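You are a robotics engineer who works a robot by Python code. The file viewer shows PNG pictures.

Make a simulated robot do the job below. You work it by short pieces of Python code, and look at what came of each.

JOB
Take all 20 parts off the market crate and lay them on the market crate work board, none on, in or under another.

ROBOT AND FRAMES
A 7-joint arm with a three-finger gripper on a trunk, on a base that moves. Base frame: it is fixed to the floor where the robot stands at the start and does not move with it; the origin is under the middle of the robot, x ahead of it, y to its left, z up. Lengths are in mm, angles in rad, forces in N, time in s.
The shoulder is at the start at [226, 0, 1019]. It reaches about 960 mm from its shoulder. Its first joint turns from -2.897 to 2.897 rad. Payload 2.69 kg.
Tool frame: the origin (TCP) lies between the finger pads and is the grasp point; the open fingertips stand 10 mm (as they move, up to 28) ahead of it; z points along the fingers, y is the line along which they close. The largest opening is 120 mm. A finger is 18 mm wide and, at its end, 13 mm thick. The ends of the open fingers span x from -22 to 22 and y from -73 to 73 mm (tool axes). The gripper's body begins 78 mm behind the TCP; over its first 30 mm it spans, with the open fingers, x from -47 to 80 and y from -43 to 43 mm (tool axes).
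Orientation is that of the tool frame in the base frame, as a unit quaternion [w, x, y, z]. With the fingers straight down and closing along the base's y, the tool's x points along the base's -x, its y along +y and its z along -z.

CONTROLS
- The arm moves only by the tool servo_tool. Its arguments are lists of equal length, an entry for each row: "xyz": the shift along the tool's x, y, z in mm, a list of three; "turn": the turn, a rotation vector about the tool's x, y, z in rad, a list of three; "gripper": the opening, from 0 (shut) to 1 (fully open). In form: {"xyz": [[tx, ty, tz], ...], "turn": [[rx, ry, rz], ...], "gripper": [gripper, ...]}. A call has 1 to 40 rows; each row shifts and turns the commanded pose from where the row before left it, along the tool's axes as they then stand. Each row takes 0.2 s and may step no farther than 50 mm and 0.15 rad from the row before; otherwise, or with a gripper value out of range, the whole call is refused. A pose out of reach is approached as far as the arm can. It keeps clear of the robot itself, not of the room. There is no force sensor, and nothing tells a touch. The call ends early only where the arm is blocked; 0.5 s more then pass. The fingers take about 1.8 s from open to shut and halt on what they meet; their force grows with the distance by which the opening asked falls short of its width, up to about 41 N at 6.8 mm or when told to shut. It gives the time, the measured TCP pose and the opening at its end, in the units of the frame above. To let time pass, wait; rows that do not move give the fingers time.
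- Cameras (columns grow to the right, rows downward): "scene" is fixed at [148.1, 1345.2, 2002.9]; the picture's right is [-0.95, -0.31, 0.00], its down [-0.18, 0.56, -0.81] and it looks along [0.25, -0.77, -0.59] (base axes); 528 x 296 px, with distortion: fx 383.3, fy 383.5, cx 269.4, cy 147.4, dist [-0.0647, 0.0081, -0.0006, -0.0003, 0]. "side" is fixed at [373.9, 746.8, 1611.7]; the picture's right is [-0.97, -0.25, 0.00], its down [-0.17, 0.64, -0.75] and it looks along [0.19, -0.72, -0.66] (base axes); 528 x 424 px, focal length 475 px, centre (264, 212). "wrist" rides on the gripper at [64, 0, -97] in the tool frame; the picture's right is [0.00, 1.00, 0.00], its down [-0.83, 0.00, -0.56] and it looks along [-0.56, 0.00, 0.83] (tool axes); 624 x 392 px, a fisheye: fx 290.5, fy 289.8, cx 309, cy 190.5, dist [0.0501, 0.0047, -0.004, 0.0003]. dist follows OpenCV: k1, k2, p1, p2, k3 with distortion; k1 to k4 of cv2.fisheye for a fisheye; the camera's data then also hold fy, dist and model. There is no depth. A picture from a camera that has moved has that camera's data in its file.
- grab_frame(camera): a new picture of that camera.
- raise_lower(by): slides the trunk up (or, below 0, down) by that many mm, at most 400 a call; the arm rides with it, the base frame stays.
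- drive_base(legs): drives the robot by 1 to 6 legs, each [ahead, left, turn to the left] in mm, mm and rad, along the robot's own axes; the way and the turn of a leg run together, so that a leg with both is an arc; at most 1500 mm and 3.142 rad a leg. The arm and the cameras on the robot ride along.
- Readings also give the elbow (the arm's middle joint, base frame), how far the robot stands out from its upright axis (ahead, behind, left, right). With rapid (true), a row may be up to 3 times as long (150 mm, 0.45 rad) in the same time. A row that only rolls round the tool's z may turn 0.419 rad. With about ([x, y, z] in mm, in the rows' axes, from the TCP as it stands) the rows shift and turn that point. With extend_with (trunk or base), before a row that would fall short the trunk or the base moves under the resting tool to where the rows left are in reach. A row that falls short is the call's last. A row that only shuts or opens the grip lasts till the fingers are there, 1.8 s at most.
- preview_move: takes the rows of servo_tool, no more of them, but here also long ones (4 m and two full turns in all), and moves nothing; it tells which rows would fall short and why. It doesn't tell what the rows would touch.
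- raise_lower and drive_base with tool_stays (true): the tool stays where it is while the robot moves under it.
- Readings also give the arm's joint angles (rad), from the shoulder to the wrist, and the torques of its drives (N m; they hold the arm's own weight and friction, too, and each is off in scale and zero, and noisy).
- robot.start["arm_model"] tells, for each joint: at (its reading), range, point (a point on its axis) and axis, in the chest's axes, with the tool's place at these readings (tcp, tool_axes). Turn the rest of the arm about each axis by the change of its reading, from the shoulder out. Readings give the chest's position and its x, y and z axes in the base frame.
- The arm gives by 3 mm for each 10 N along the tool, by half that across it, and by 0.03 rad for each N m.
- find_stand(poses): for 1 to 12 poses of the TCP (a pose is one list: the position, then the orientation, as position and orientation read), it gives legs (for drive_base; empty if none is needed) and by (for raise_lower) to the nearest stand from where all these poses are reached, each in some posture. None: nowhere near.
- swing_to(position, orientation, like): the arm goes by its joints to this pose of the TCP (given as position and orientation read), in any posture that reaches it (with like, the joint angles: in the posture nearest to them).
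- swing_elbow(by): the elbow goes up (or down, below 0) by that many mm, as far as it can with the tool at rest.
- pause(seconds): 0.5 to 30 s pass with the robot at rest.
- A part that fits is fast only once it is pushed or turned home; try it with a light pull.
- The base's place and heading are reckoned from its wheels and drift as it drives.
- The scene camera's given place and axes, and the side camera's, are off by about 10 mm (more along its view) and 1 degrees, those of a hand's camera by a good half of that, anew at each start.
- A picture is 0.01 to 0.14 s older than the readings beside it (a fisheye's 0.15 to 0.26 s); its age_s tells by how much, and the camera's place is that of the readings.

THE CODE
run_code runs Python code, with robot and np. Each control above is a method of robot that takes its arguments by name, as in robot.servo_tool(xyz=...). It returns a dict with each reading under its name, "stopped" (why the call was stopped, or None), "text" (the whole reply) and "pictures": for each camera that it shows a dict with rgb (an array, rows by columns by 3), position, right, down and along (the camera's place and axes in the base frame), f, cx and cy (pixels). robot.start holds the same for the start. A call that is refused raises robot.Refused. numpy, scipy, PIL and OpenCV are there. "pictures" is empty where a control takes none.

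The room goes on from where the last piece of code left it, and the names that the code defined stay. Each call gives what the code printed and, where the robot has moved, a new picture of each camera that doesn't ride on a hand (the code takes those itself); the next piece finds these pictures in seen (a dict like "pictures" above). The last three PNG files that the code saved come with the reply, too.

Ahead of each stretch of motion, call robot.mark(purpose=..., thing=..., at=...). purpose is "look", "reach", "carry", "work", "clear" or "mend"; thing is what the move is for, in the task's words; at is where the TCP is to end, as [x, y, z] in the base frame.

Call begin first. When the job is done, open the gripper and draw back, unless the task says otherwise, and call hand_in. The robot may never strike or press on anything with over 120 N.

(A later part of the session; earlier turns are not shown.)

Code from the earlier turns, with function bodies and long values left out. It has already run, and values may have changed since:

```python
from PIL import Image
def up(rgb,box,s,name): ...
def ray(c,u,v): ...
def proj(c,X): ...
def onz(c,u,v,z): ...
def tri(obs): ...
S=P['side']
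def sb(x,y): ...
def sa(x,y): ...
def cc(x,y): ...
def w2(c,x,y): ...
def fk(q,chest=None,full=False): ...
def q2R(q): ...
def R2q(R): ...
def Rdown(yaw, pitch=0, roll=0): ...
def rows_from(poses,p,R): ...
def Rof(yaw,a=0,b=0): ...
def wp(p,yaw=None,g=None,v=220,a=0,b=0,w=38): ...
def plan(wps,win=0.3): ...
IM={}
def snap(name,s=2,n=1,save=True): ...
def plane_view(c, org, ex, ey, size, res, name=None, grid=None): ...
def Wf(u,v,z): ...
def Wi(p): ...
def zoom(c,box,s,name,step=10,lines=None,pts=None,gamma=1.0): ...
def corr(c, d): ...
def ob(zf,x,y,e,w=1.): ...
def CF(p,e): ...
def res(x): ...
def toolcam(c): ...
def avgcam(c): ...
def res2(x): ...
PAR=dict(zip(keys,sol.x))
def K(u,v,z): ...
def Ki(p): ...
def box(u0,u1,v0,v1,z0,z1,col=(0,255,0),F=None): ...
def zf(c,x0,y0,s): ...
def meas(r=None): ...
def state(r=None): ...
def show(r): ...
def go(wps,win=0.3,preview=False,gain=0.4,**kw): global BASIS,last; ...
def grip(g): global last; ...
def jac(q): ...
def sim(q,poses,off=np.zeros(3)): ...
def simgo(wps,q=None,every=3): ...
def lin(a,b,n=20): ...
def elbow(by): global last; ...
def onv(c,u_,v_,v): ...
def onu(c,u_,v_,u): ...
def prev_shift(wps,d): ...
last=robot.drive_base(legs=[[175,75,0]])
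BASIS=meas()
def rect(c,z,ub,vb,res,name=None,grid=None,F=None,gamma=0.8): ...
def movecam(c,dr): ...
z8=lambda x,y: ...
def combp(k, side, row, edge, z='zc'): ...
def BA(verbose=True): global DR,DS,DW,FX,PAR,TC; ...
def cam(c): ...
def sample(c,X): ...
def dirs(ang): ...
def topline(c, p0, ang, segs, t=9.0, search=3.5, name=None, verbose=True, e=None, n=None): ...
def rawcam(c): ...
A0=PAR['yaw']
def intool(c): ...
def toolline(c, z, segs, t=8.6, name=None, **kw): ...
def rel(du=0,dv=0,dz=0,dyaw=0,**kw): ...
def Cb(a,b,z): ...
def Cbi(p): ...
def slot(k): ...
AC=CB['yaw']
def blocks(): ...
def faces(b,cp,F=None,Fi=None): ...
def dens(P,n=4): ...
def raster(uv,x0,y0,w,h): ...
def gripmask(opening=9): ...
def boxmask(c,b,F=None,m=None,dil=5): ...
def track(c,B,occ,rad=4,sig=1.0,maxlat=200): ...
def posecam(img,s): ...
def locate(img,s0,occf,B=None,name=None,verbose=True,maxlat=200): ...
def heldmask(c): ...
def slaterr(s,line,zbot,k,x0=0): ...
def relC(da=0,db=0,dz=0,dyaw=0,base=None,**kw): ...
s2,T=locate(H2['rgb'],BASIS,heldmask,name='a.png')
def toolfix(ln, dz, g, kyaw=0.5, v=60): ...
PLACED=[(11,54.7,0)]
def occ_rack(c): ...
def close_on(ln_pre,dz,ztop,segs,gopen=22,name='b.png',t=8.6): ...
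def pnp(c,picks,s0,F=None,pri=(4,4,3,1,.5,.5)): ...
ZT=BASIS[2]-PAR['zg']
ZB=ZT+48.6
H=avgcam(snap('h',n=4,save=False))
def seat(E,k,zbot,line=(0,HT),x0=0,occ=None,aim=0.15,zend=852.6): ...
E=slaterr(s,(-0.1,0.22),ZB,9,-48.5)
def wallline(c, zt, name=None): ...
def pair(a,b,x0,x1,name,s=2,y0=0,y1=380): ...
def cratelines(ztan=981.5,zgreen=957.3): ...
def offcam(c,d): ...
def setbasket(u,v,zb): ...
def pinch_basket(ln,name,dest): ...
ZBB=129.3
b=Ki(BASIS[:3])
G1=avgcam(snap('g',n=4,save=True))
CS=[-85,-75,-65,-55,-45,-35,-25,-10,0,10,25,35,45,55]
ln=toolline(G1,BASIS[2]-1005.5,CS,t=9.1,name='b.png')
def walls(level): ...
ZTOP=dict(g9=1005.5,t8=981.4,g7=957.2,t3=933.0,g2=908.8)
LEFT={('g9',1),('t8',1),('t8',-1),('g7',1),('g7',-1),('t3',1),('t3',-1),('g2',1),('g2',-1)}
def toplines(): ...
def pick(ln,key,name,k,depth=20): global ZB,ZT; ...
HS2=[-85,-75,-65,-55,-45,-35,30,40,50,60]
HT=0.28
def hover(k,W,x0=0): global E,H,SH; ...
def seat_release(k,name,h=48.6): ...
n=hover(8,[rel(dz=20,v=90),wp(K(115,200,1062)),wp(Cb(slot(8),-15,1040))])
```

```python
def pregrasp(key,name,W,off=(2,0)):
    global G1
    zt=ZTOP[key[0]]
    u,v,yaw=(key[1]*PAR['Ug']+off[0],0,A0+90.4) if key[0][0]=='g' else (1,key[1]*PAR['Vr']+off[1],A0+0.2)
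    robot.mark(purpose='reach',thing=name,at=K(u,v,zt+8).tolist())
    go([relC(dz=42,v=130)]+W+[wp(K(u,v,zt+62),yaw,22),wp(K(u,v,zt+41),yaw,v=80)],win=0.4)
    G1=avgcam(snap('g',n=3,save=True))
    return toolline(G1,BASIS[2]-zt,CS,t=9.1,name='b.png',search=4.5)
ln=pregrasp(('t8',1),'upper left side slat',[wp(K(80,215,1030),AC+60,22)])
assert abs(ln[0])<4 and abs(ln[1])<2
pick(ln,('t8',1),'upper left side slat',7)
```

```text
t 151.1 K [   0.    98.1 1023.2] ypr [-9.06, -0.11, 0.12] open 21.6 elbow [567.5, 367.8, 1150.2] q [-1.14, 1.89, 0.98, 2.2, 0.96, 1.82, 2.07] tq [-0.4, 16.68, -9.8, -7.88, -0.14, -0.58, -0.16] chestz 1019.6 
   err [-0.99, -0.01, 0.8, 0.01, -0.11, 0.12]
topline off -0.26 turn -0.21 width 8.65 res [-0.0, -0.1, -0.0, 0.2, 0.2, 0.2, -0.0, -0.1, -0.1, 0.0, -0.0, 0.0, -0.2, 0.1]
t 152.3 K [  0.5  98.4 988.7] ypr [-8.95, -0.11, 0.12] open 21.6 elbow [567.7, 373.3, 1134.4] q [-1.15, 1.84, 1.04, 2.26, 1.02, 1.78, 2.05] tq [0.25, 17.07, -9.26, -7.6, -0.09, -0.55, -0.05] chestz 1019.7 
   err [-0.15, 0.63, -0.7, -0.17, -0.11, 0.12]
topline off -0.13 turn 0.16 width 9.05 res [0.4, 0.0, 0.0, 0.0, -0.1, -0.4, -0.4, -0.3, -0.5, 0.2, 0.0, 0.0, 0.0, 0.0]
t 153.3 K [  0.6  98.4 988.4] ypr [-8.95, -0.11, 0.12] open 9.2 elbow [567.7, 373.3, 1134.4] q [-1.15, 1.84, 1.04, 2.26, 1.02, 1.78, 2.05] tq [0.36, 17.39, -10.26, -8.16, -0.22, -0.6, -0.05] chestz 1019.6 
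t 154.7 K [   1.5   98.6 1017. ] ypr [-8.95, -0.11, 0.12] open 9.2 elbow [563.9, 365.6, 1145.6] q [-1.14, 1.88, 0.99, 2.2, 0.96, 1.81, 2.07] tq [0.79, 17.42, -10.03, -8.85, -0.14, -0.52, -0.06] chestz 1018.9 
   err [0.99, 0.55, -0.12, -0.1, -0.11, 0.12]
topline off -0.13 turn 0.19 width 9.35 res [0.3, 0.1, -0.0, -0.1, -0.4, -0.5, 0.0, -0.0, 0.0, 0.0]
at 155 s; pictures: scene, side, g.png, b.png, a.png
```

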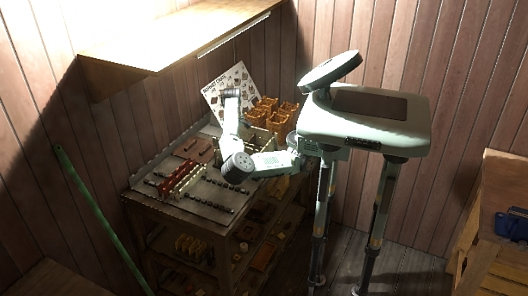

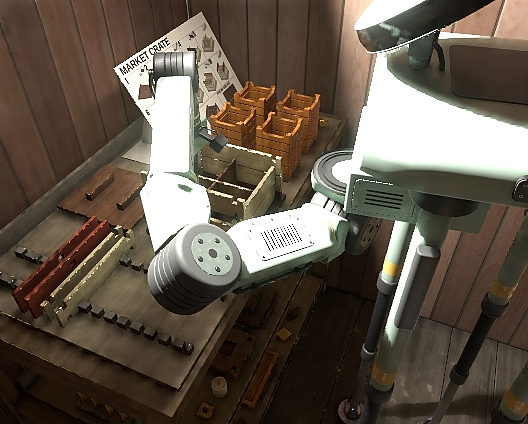

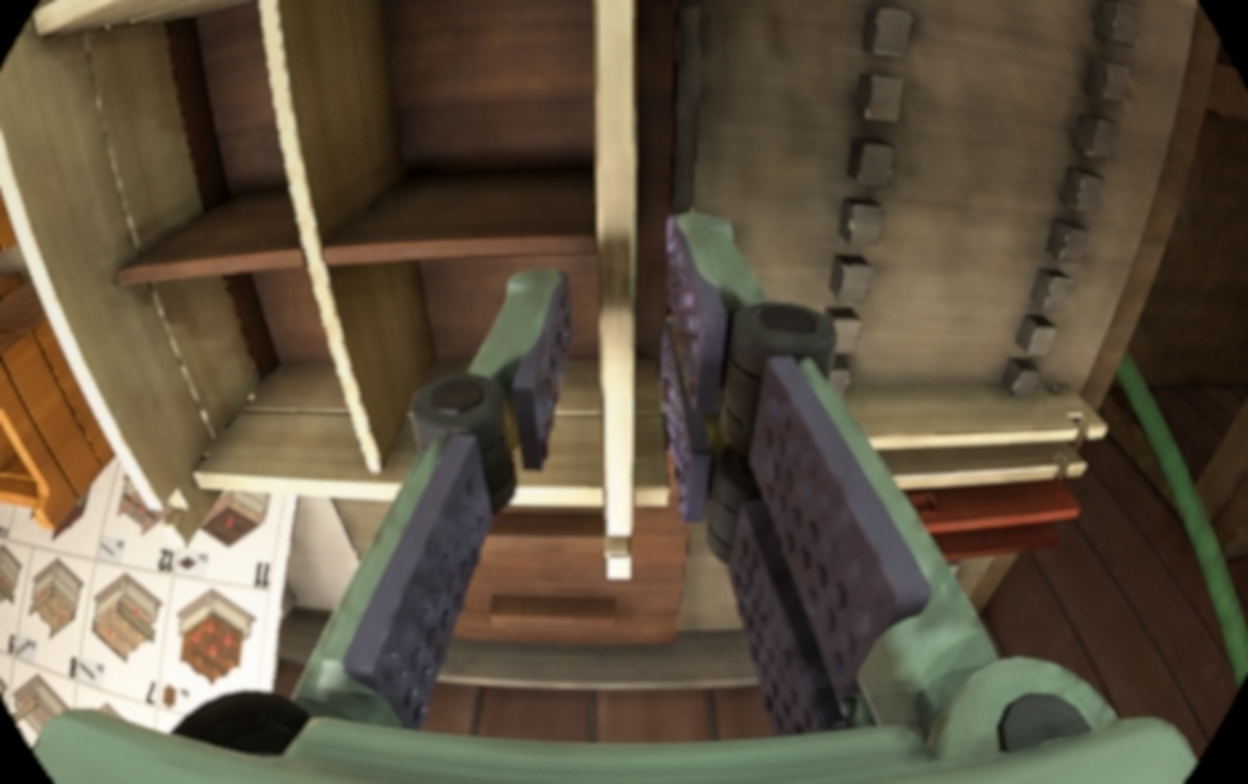

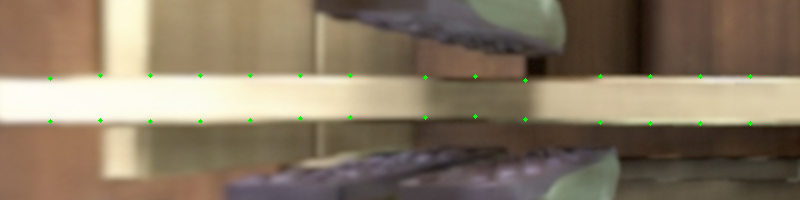

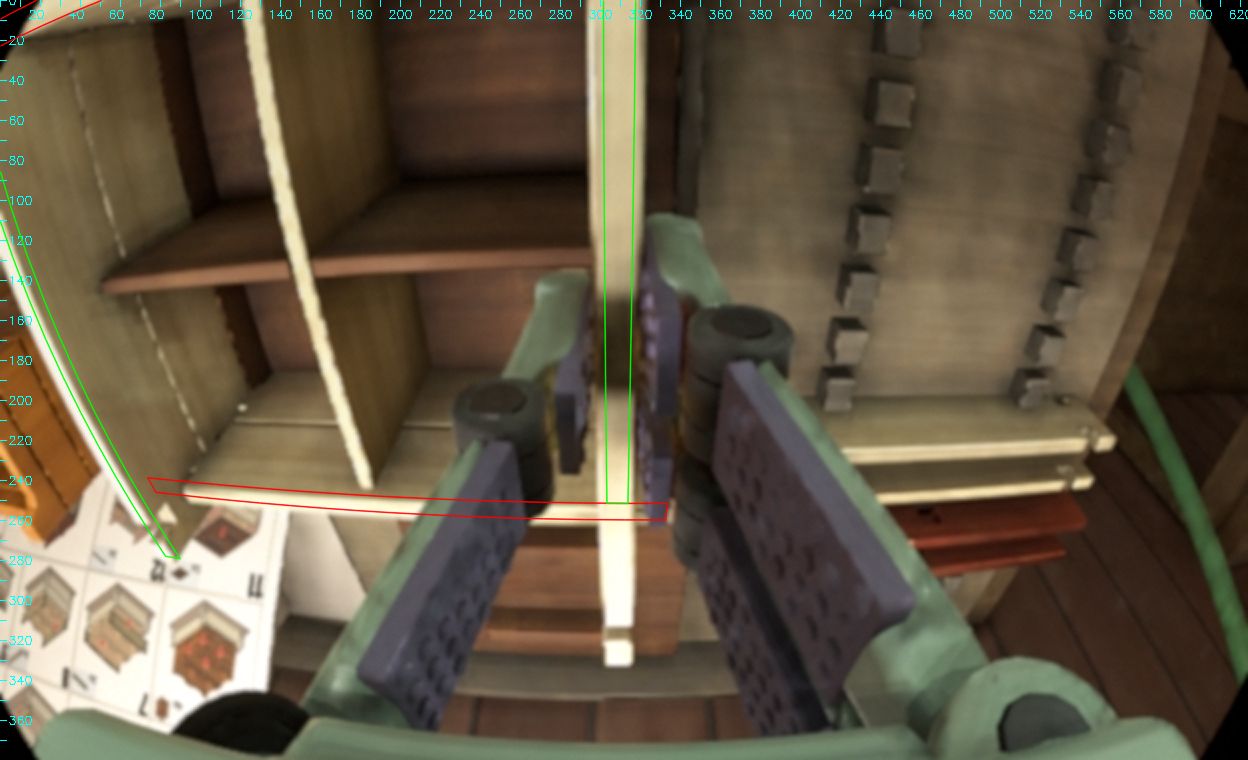

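```python
n=hover(7,[rel(dz=17,v=90),wp(K(45,190,1038),A0+45),wp(Cb(slot(7)-8,-15,1025),AC+82)])
assert n>=6 and np.abs(E[:,0]).max()<3
seat_release(7,'upper left side slat')
ln=pregrasp(('t8',-1),'upper right side slat',[wp(K(70,190,1035),AC+62,22),wp(K(25,20,1045),A0+22)])
assert abs(ln[0])<4 and abs(ln[1])<2
pick(ln,('t8',-1),'upper right side slat',6)
```

```text
t 158.6 K [ 95.9 280.8 930.6] ypr [81.56, 0.34, 0.14] open 9.2 elbow [519.0, 395.5, 1135.6] q [-1.32, 1.89, 1.42, 1.89, 1.21, 1.61, 1.12] tq [0.17, 22.09, -13.82, -5.92, -0.11, -0.58, -0.01] chestz 1019.3 
   err [0.15, 1.25, 0.28, 0.31, 0.34, 0.14]
n 11 rms [0.17, 0.21] true-minus-assumed [0.4, -2.34, 1.4, 0.01, -0.48, -0.11]
topline off 0.03 turn 0.05 width 8.65 res [-0.0, -0.0, 0.2, 0.2, -0.1, -0.3, 0.0, -0.0, -0.0, 0.0]
hover [[0.36, -66.5, 875.13], [0.69, 63.49, 875.91]]
t 160.2 K [ 94.7 280.4 907.9] ypr [81.4, 0.34, 0.14] open 9.2 elbow [516.8, 394.9, 1128.8] q [-1.32, 1.87, 1.45, 1.92, 1.25, 1.58, 1.11] tq [0.44, 21.98, -13.29, -5.81, -0.12, -0.62, -0.1] chestz 1019.3 
   err [-0.78, 0.34, -1.11, 0.03, 0.2, 0.08]
n 11 rms [0.33, 0.23] true-minus-assumed [0.27, -1.64, -1.28, 0.27, -0.27, 0.04]
seated [[-0.11, -66.02, 851.26], [-0.14, 63.98, 851.56]]
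t 160.8 K [ 94.7 280.4 907.9] ypr [81.56, 0.34, 0.14] open 17.3 elbow [516.8, 394.9, 1128.8] q [-1.32, 1.87, 1.45, 1.92, 1.25, 1.58, 1.11] tq [0.89, 22.28, -13.48, -5.96, -0.17, -0.54, -0.02] chestz 1019.3 
t 164.5 K [   0.4  -99.  1021.3] ypr [-9.06, 0.11, -0.01] open 21.7 elbow [687.6, 212.6, 1187.2] q [-0.55, 2.0, 1.11, 2.08, 0.96, 1.71, 1.61] tq [0.07, 16.74, -11.03, -8.45, -0.12, -0.66, -0.08] chestz 1020.5 
   err [-0.64, -0.9, -1.1, 0.01, 0.11, -0.01]
topline off -0.16 turn -0.33 width 8.70 res [0.2, 0.0, -0.1, -0.1, -0.1, 0.0, 0.1, 0.1, 0.5, 0.2, -0.1, -0.0, -0.1, 0.3]
t 165.8 K [  0.8 -99.2 990.2] ypr [-8.95, 0.11, -0.12] open 21.7 elbow [695.0, 214.6, 1169.5] q [-0.55, 1.97, 1.17, 2.14, 1.02, 1.66, 1.6] tq [0.34, 17.5, -10.95, -8.41, -0.15, -0.55, 0.03] chestz 1020.5 
   err [0.06, -0.61, 0.8, -0.25, 0.11, -0.12]
topline off -0.09 turn 0.07 width 9.15 res [0.7, 0.3, 0.0, 0.1, -0.1, -0.4, -0.5, -0.7, -0.1, -0.3, 0.0, 0.0, 0.0, 0.1]
t 166.7 K [  0.8 -99.2 990.2] ypr [-8.49, -0.12, -0.11] open 9.1 elbow [696.5, 216.6, 1174.0] q [-0.55, 1.97, 1.17, 2.14, 1.02, 1.66, 1.59] tq [0.66, 17.47, -10.94, -9.18, -0.14, -0.58, -0.09] chestz 1020.5 
t 168.0 K [   0.9  -97.2 1015.9] ypr [-8.6, -0.01, -0.11] open 9.1 elbow [687.9, 210.3, 1180.7] q [-0.55, 2.0, 1.12, 2.09, 0.97, 1.71, 1.6] tq [0.73, 17.87, -10.42, -9.0, -0.25, -0.54, -0.03] chestz 1020.5 
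   err [0.11, 1.67, -1.82, 0.2, -0.01, -0.11]
topline off -0.12 turn 0.19 width 9.35 res [-0.3, 0.0, 0.7, 0.3, 0.0, -0.2, -0.0, -0.0, 0.0, 0.0]
at 168 s; pictures: scene, side, g.png, b.png, a.png
```

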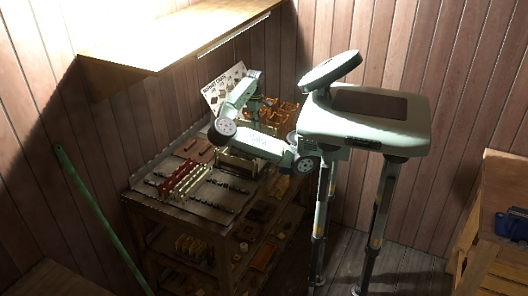

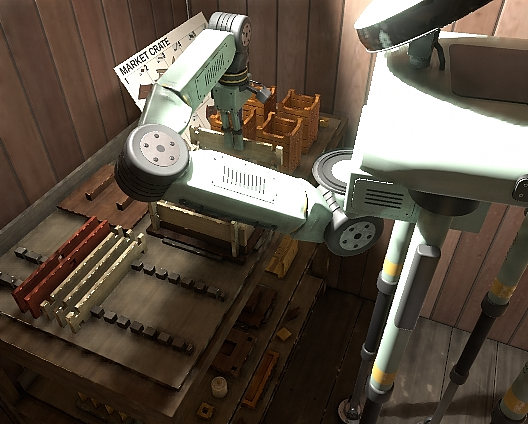

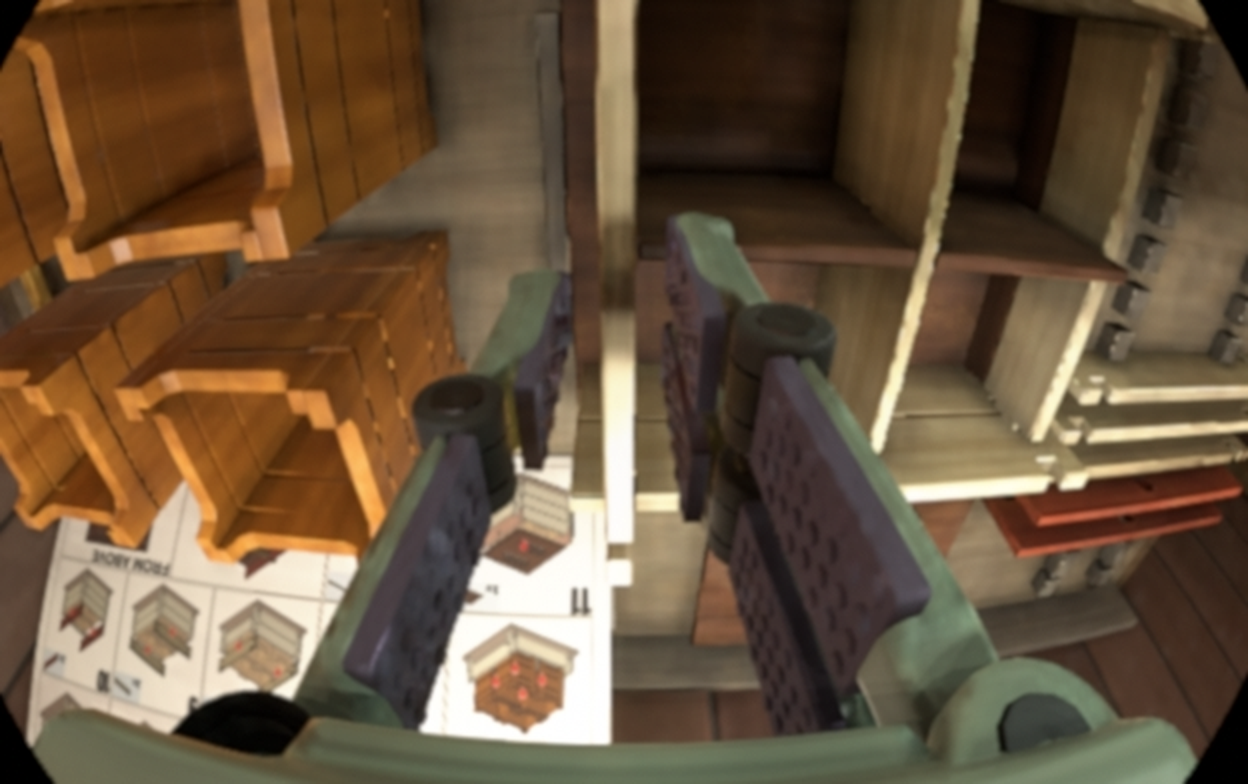

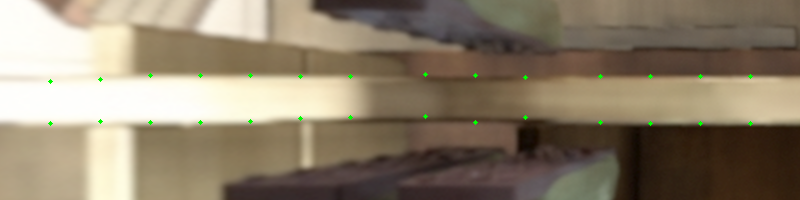

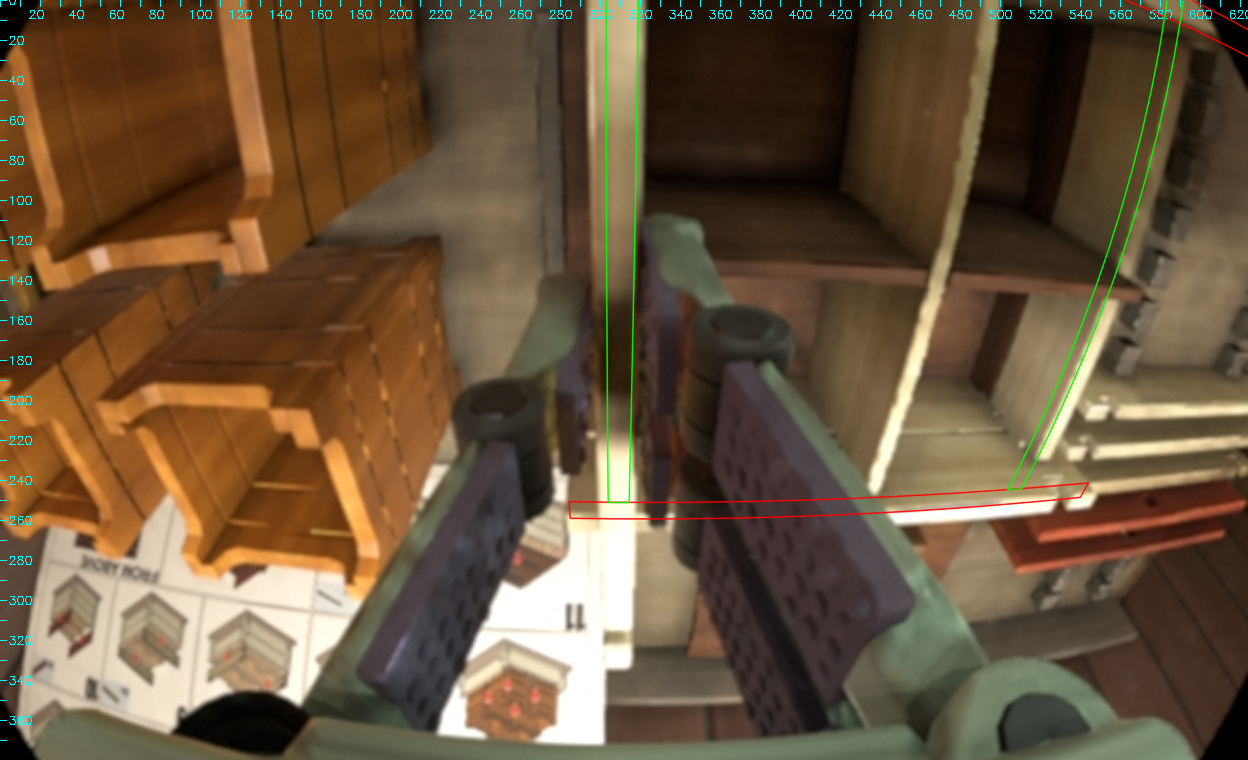

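```python
def sidepic(n=5):
    c=dict(cam(S)); c['rgb']=np.mean([robot.grab_frame(camera='side')['pictures']['side']['rgb'].astype(float) for i in range(n)],0).round().astype(np.uint8); return c
SP=sidepic()
L=[]
for k,h,b0 in PLACED: L+=[(Cb(slot(k),117,z),Cb(slot(k)-4.5,117,z)) for z in (851.5,851.5+h)]
zoom(SP,(0,255,130,345),9,'a.png',gamma=0.7,lines=L)
p=PAR
L=[(K(u,102.6,z),K(u+12,102.6,z)) for u in (-90,-40,10,60) for z in (884.4,933)]+[(K(u-4.5,117,z),K(u+4.5,117,z),(255,0,0)) for u in (-98.7,98.7) for z in (860,908.6,957.2)]
zoom(SP,(135,185,275,275),8,'b.png',gamma=0.6,lines=L)
c=offcam(IM['g4'],(0,0,0))
print('left tan top inner/outer',onv(c,*w2(c,1115,299)[1:],93.6),onv(c,*w2(c,1049,458)[1:],102.6))
```

```text
left tan top inner/outer [ 10.5  93.6 945.5] [ 95.  102.6 940.1]
at 168 s; pictures: a.png, b.png
```

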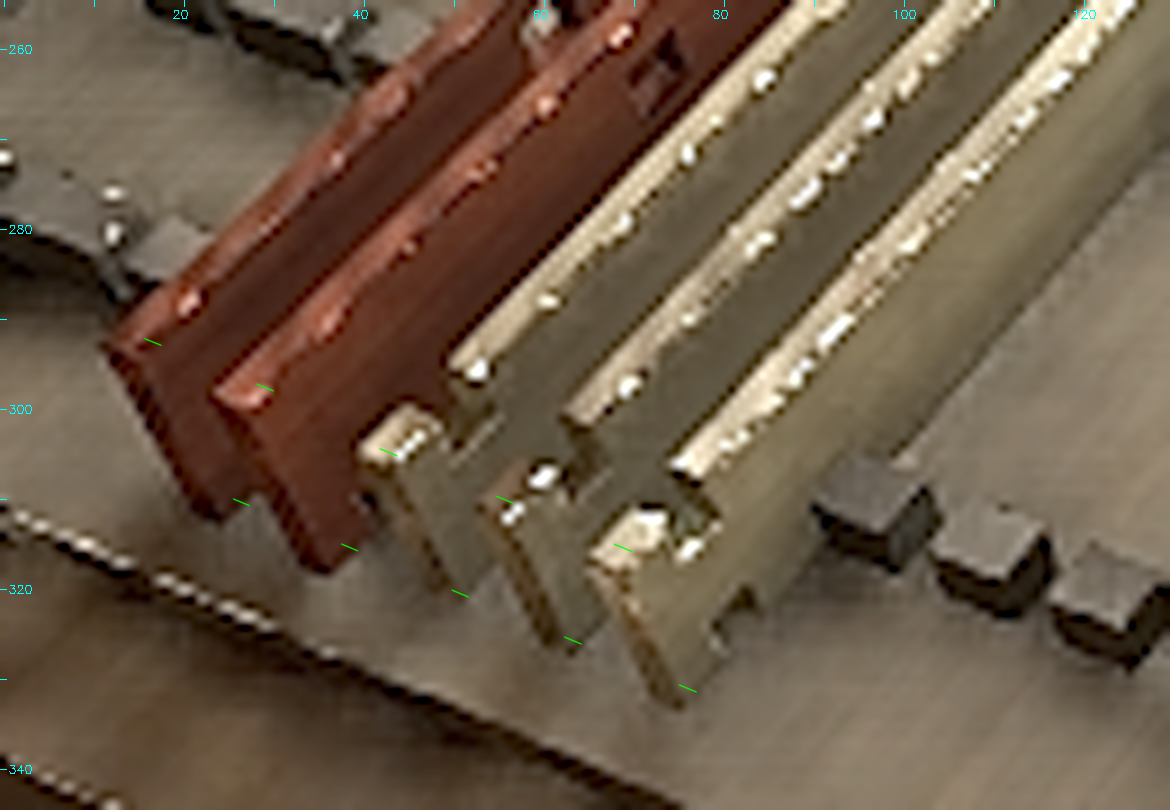

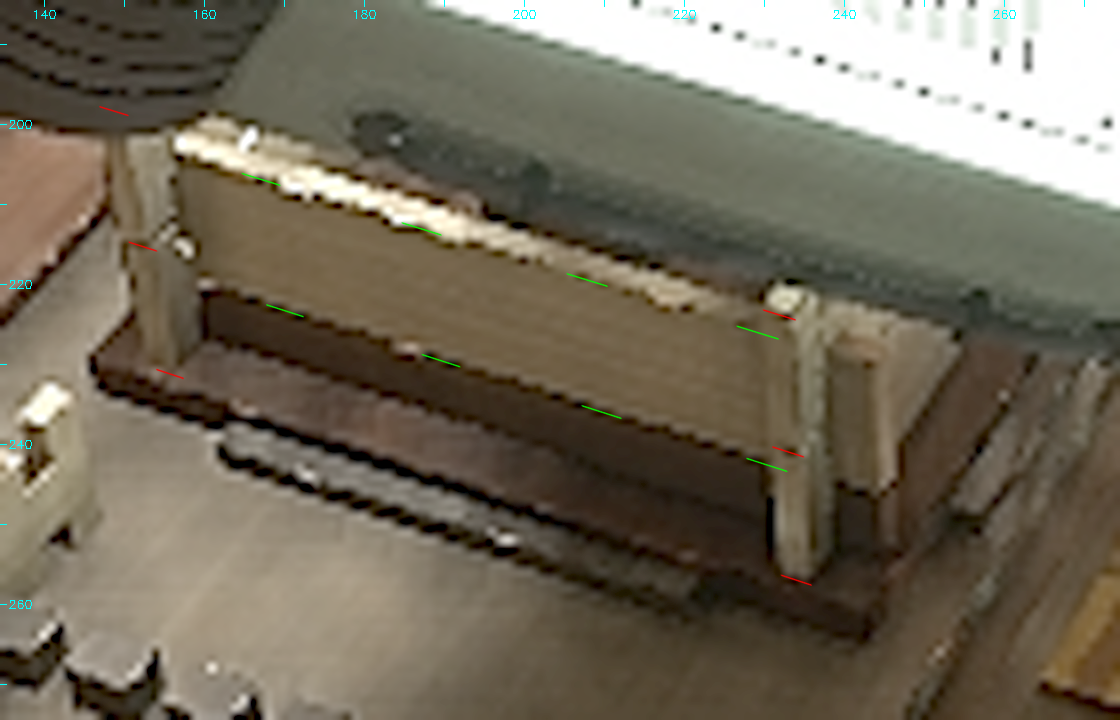

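```python
ZTOP=dict(g9=1006.5,t8=983.3,g7=958.8,t3=935.2,g2=910.8)
ZT-=1.9; ZB=ZT+48.2
n=hover(6,[rel(dz=17,v=90),wp(K(15,30,1040),A0+22),wp(K(45,200,1038),A0+58),wp(Cb(slot(6)-4,-12,1022),AC+84)])
assert n>=6 and np.abs(E[:,0]).max()<3
seat_release(6,'upper right side slat',48.2)
Hd=IM['h2']; sd2=s2
c=posecam(Hd['rgb'],sd2)
im=np.vstack([rect(c,866.3,(180,300),(-20,100),0.125,grid=10,F=Cb),])
Image.fromarray(im).save('b.png')
```

```text
t 171.9 K [ 65.4 279.3 928.6] ypr [81.08, 0.06, -0.25] open 9.1 elbow [495.2, 409.8, 1108.7] q [-1.39, 1.79, 1.33, 1.99, 1.27, 1.7, 1.07] tq [0.91, 21.01, -12.7, -6.06, -0.09, -0.66, -0.08] chestz 1021.0 
   err [-0.4, -0.02, -0.02, -0.17, 0.06, -0.25]
n 11 rms [0.22, 0.26] true-minus-assumed [0.25, -2.52, 2.67, -0.07, -0.82, -0.19]
topline off -0.07 turn 0.03 width 8.70 res [-0.0, -0.1, -0.2, 0.2, 0.2, 0.2, 0.1, -0.0, -0.1, -0.0]
hover [[-0.11, -66.76, 875.76], [0.85, 63.23, 877.58]]
t 173.4 K [ 66.4 279.2 905.9] ypr [81.65, 0.15, -0.17] open 9.1 elbow [498.6, 413.4, 1097.3] q [-1.39, 1.77, 1.37, 2.01, 1.31, 1.66, 1.06] tq [0.81, 20.99, -13.97, -4.76, -0.15, -0.64, -0.07] chestz 1021.0 
   err [1.01, -0.05, -1.03, 0.17, 0.13, -0.07]
n 11 rms [0.53, 0.45] true-minus-assumed [-0.06, -1.3, -0.13, 0.3, -0.4, 0.14]
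seated [[-0.33, -65.95, 851.76], [-0.66, 64.05, 852.6]]
t 174.0 K [ 66.4 279.2 905.9] ypr [81.65, 0.06, -0.25] open 17.6 elbow [498.6, 413.4, 1097.3] q [-1.39, 1.77, 1.37, 2.01, 1.31, 1.66, 1.06] tq [0.33, 21.47, -12.97, -4.92, -0.17, -0.51, -0.04] chestz 1021.0
at 174 s; pictures: scene, side, a.png, seat.png, b.png
```

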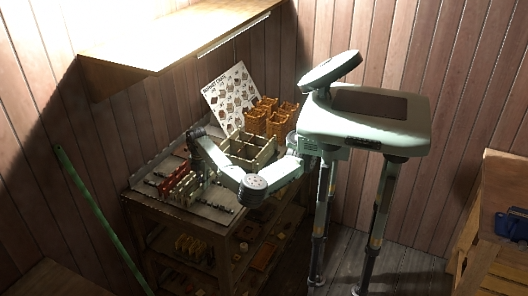

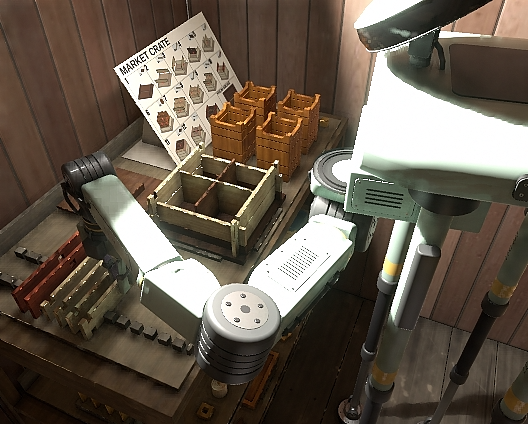

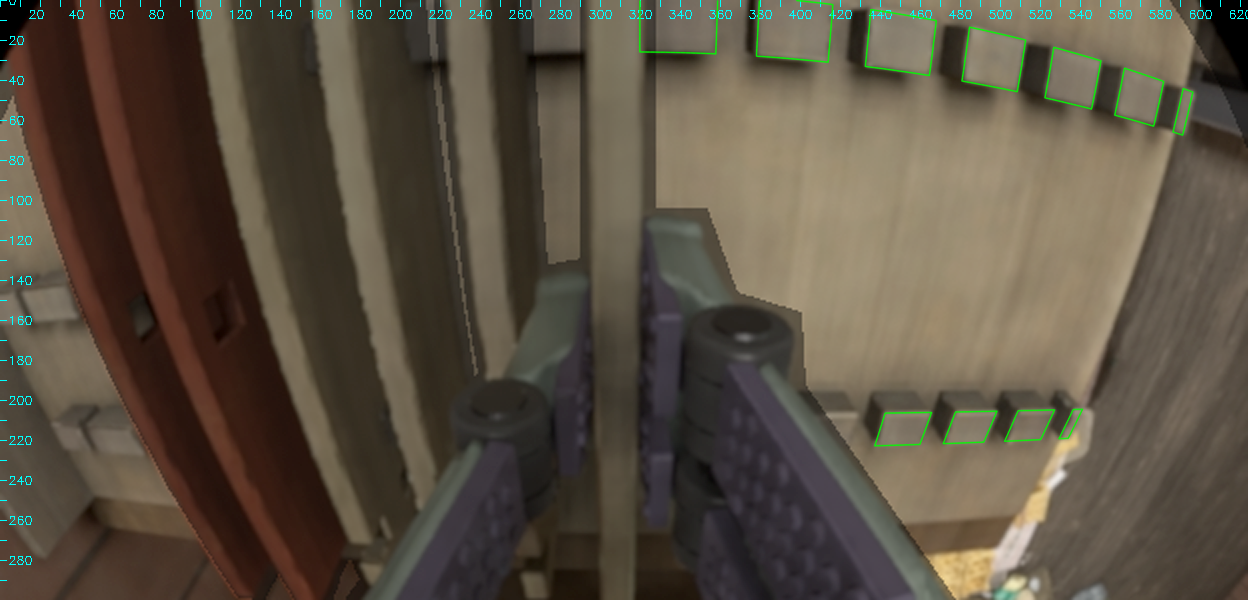

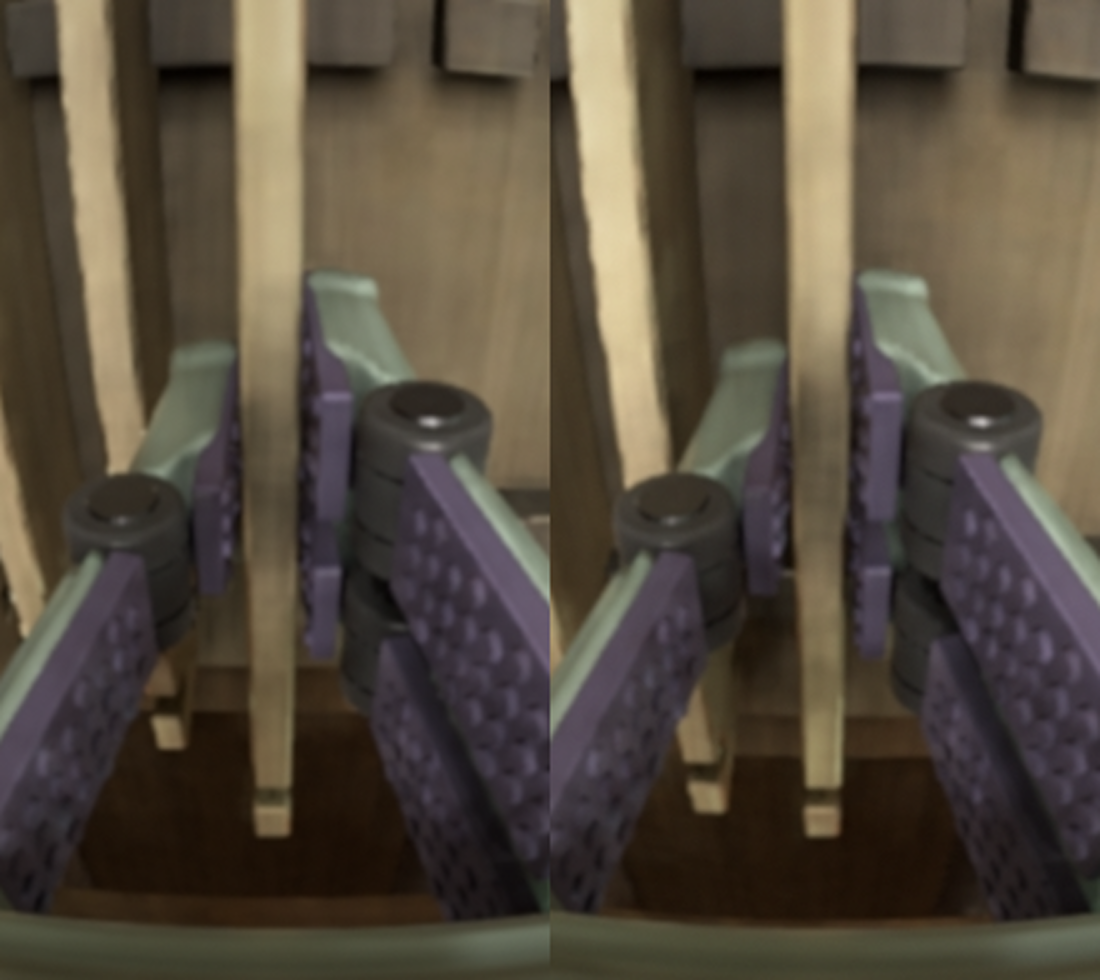

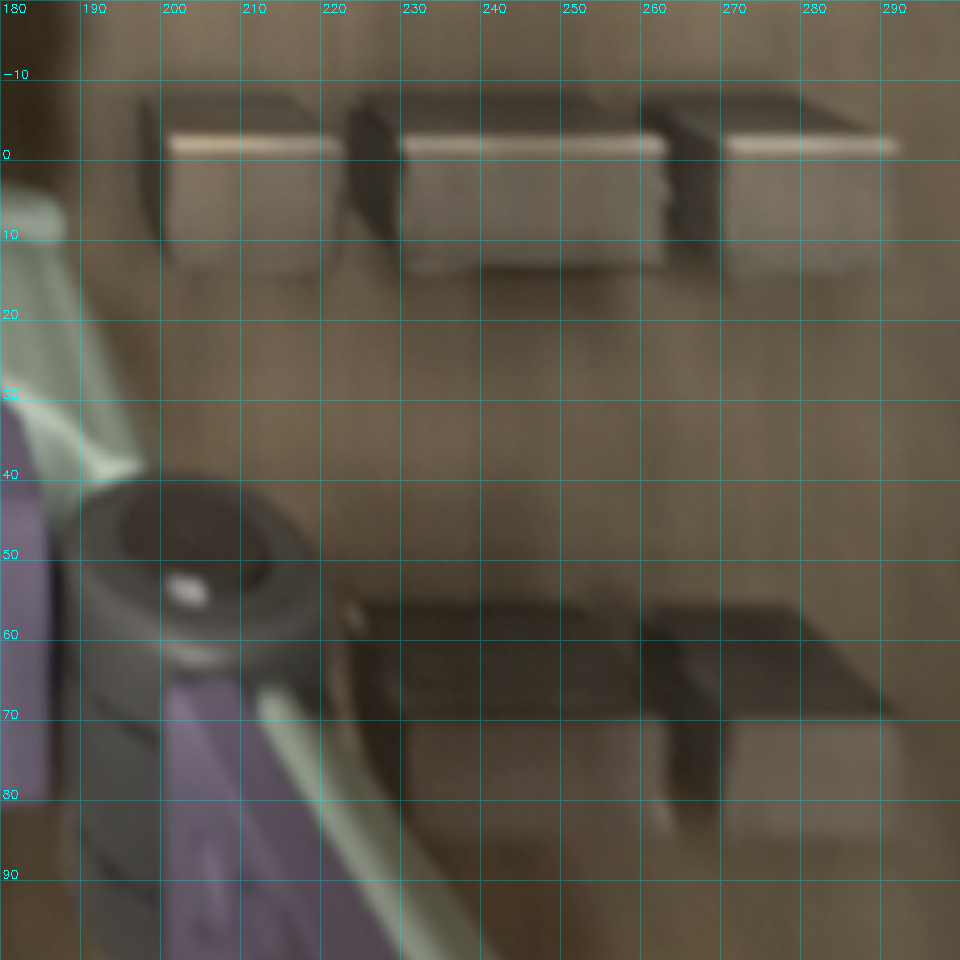

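```python
def prev(wps):
    s=state(); print(robot.preview_move(**rows_from([(w['p'],Rof(w['yaw']),20) for w in wps],s[:3],Rof(*s[3:6])))['text'])
prev([wp(Cb(slot(6),0,1000),AC+90),wp(K(-95,-45,1000),A0+90),wp(K(-95,-45,918),A0+90),wp(K(-95,-45,1000),A0+90),wp(Cb(slot(0),-45,980),A0+90),wp(Cb(slot(0),-45,906),A0+90)])
prev([wp(Cb(slot(6),0,1000),AC+90),wp(K(-45,98,1000),A0),wp(K(-45,98,942),A0),wp(K(-45,-98,1000),A0),wp(K(-45,-98,942),A0)])
prev([wp(Cb(slot(6),0,1060),AC+90),wp(Cb(200,40,1020),A0+90),wp(Cb(267,40,990),A0+90),wp(Cb(267,40,947),A0+90)])
for w in [wp(K(-95,-45,918),A0+90),wp(Cb(slot(0),-45,906),A0+90),wp(K(-45,98,942),A0)]:
    simgo([wp(w['p']+[0,0,80],w['yaw']),w],every=100)
```

```text
every row is in reach
every row is in reach
every row is in reach
[ 59.1 266.5 910.5] elbowK [-266.1  419.6 1101.2] [-1.39, 1.77, 1.35, 2.05, 1.29, 1.67, 1.02] 0.0
[-95. -45. 918.] elbowK [-134.7  305.4 1234.1] [-0.89, 2.16, 1.15, 2.56, 0.91, 1.29, 0.03] 0.0
[ 52.2 275.8 912.7] elbowK [-276.3  420.7 1100.7] [-1.42, 1.77, 1.34, 2.05, 1.29, 1.67, 1.05] 0.0
[-113.8  232.6  906. ] elbowK [-423.8  407.2 1075.5] [-1.83, 1.68, 1.14, 2.54, 1.15, 1.71, 0.97] 0.0
[ 62.5 274.5 910. ] elbowK [-265.9  420.1 1098.7] [-1.39, 1.77, 1.35, 2.03, 1.3, 1.67, 1.09] 0.0
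[-45.  98. 942.] elbowK [-197.3  409.7 1074.5] [-1.18, 1.67, 1.04, 2.46, 1.08, 1.81, 1.94] 0.0
at 174 s; pictures: scene, side
```

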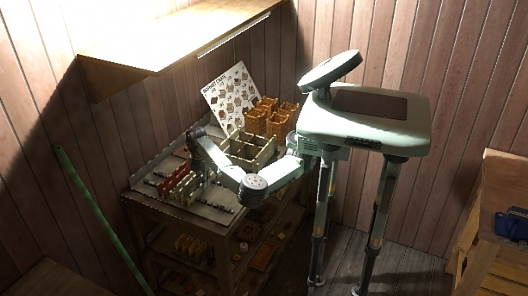

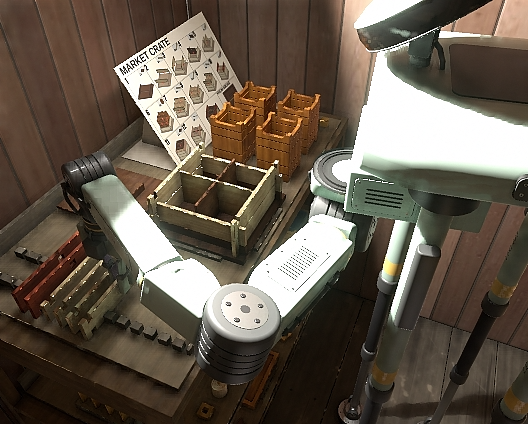

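```python
X0=-45
CS=[-128,-115,-100,-88,-76,-64,-30,-15,0,15,30,40]
HS2=[-128,-115,-100,-88,-76,-64,-52,30,40]
def pregrasp(key,name,W,off=(2,0)):
    global G1
    zt=ZTOP[key[0]]
    u,v,yaw=(key[1]*PAR['Ug']+off[0],X0,A0+90.5) if key[0][0]=='g' else (X0+3,key[1]*PAR['Vr']+off[1],A0+0.4)
    robot.mark(purpose='reach',thing=name,at=K(u,v,zt+8).tolist())
    go([relC(dz=42,v=130)]+W+[wp(K(u,v,max(zt+62,1002)),yaw,22),wp(K(u,v,zt+41),yaw,v=90)],win=0.4)
    G1=avgcam(snap('g',n=3,save=True))
    ln=toolline(G1,BASIS[2]-zt,CS,t=9.1,name='b.png',search=4.5)
    assert abs(ln[0])<4 and abs(ln[1])<2
    return ln
def pick(ln,key,name,k,depth=20):
    global ZT,ZB
    zt=ZTOP[key[0]]
    go([toolfix(ln,zt+28-depth-BASIS[2],21,kyaw=0.6)],win=0.2)
    c=avgcam(snap('g2',n=3,save=False)); l2=toolline(c,BASIS[2]-zt,CS,t=9.1,name='b.png')
    assert abs(l2[0])<3 and abs(l2[1])<2.5
    if abs(l2[0])>0.9 or abs(l2[1]-HT)>0.9: go([toolfix((l2[0]*1.2,l2[1]),0,14,kyaw=0.6)],win=0.1,gain=0)
    grip(0); assert 7<last['opening']<11
    ZT=BASIS[2]-zt; ZB=ZT+48.2; LEFT.discard(key)
    robot.mark(purpose='carry',thing=name,at=Cb(slot(k),X0,852.5+ZB).tolist())
    go([rel(dz=28,v=35)],gain=0.1,win=0.2)
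    c=avgcam(snap('g4',n=2,save=False)); toolline(c,ZT,HS2,t=9.1)
    zoom(offcam(c,(-2.5,0,0) if key[0][0]=='g' else (-5,0,0)),(0,0,624,380),2,'a.png',lines=toplines()+box(-92,92,-3,3,953,953,col=(0,200,255))[:4]+box(-3,3,-92,92,953,953,col=(0,200,255))[:4])
def hover(k,W):
    global H,E,SH
    zh=874+ZB
    go(W+[wp(Cb(slot(k),X0,zh+45),AC+90),wp(Cb(slot(k),X0,zh+18),v=140),wp(Cb(slot(k),X0,zh),v=70)],win=0.4)
    H=avgcam(snap('h',n=4,save=False))
    SH,T=locate(H['rgb'],BASIS,occ_rack,name='a.png')
    toolline(H,ZT,HS2,t=9.1)
    E=slaterr(SH,(0,HT),ZB,k,X0); print('hover',np.round(E,2).tolist())
    return len(T)
def seat_release(k,name,h=48.2):
    E2=seat(E,k,ZB,(0,HT),X0)
    assert E2[:,2].mean()<858 and abs(last['position'][2]-BASIS[2])<4
    robot.mark(purpose='clear',thing=name,at=(BASIS[:3]+[0,0,40]).tolist())
    grip(18); PLACED.append((k,h,0))
HT=0.2
ln=pregrasp(('g7',1),'back middle slat',[wp(K(80,190,1015),AC+90,22)])
pick(ln,('g7',1),'back middle slat',5)
```

```text
t 177.0 K [101.5 -43.6 997. ] ypr [81.65, -0.01, -0.16] open 21.6 elbow [690.3, 236.0, 1164.4] q [-0.62, 1.95, 1.25, 1.91, 1.11, 1.72, 0.33] tq [0.35, 20.0, -12.59, -6.97, -0.17, -0.62, 0.03] chestz 1020.6 
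   err [0.76, 1.45, -2.8, 0.42, -0.01, -0.16]
topline off -1.20 turn 0.27 width 8.70 res [-0.1, -0.3, 0.0, 0.3, 0.4, 0.3, 0.2, -0.1, -0.2, -0.2, 0.0, 0.2]
t 178.3 K [102.8 -45.2 968.8] ypr [81.65, -0.01, -0.16] open 21.6 elbow [693.6, 241.2, 1151.4] q [-0.62, 1.91, 1.3, 1.95, 1.15, 1.68, 0.32] tq [0.0, 20.79, -12.79, -6.59, -0.14, -0.56, -0.02] chestz 1020.6 
   err [0.63, -0.74, 2.0, 0.3, -0.01, -0.16]
topline off 0.01 turn 0.35 width 8.50 res [0.0, -0.4, -0.4, -0.3, 0.2, 0.2, -0.0, 0.2, 0.4, -0.1, -0.4, -0.0]
t 179.2 K [102.8 -45.1 968.8] ypr [81.24, 0.07, -0.09] open 9.3 elbow [693.6, 241.2, 1151.4] q [-0.62, 1.91, 1.3, 1.95, 1.15, 1.68, 0.32] tq [0.66, 20.77, -12.36, -7.03, -0.17, -0.6, -0.08] chestz 1020.6 
t 180.6 K [101.9 -44.9 995.4] ypr [81.24, 0.07, -0.09] open 9.3 elbow [689.4, 235.6, 1163.1] q [-0.62, 1.95, 1.26, 1.91, 1.11, 1.72, 0.34] tq [0.48, 20.88, -12.72, -7.46, -0.21, -0.56, -0.14] chestz 1020.6 
   err [-0.57, -0.2, -0.2, -0.23, 0.07, -0.09]
topline off -0.15 turn -0.22 width 8.90 res [0.1, -0.7, 0.0, -0.2, 0.5, 0.0, -0.8, -0.0, 0.5]
at 181 s; pictures: scene, side, g.png, b.png, a.png
```

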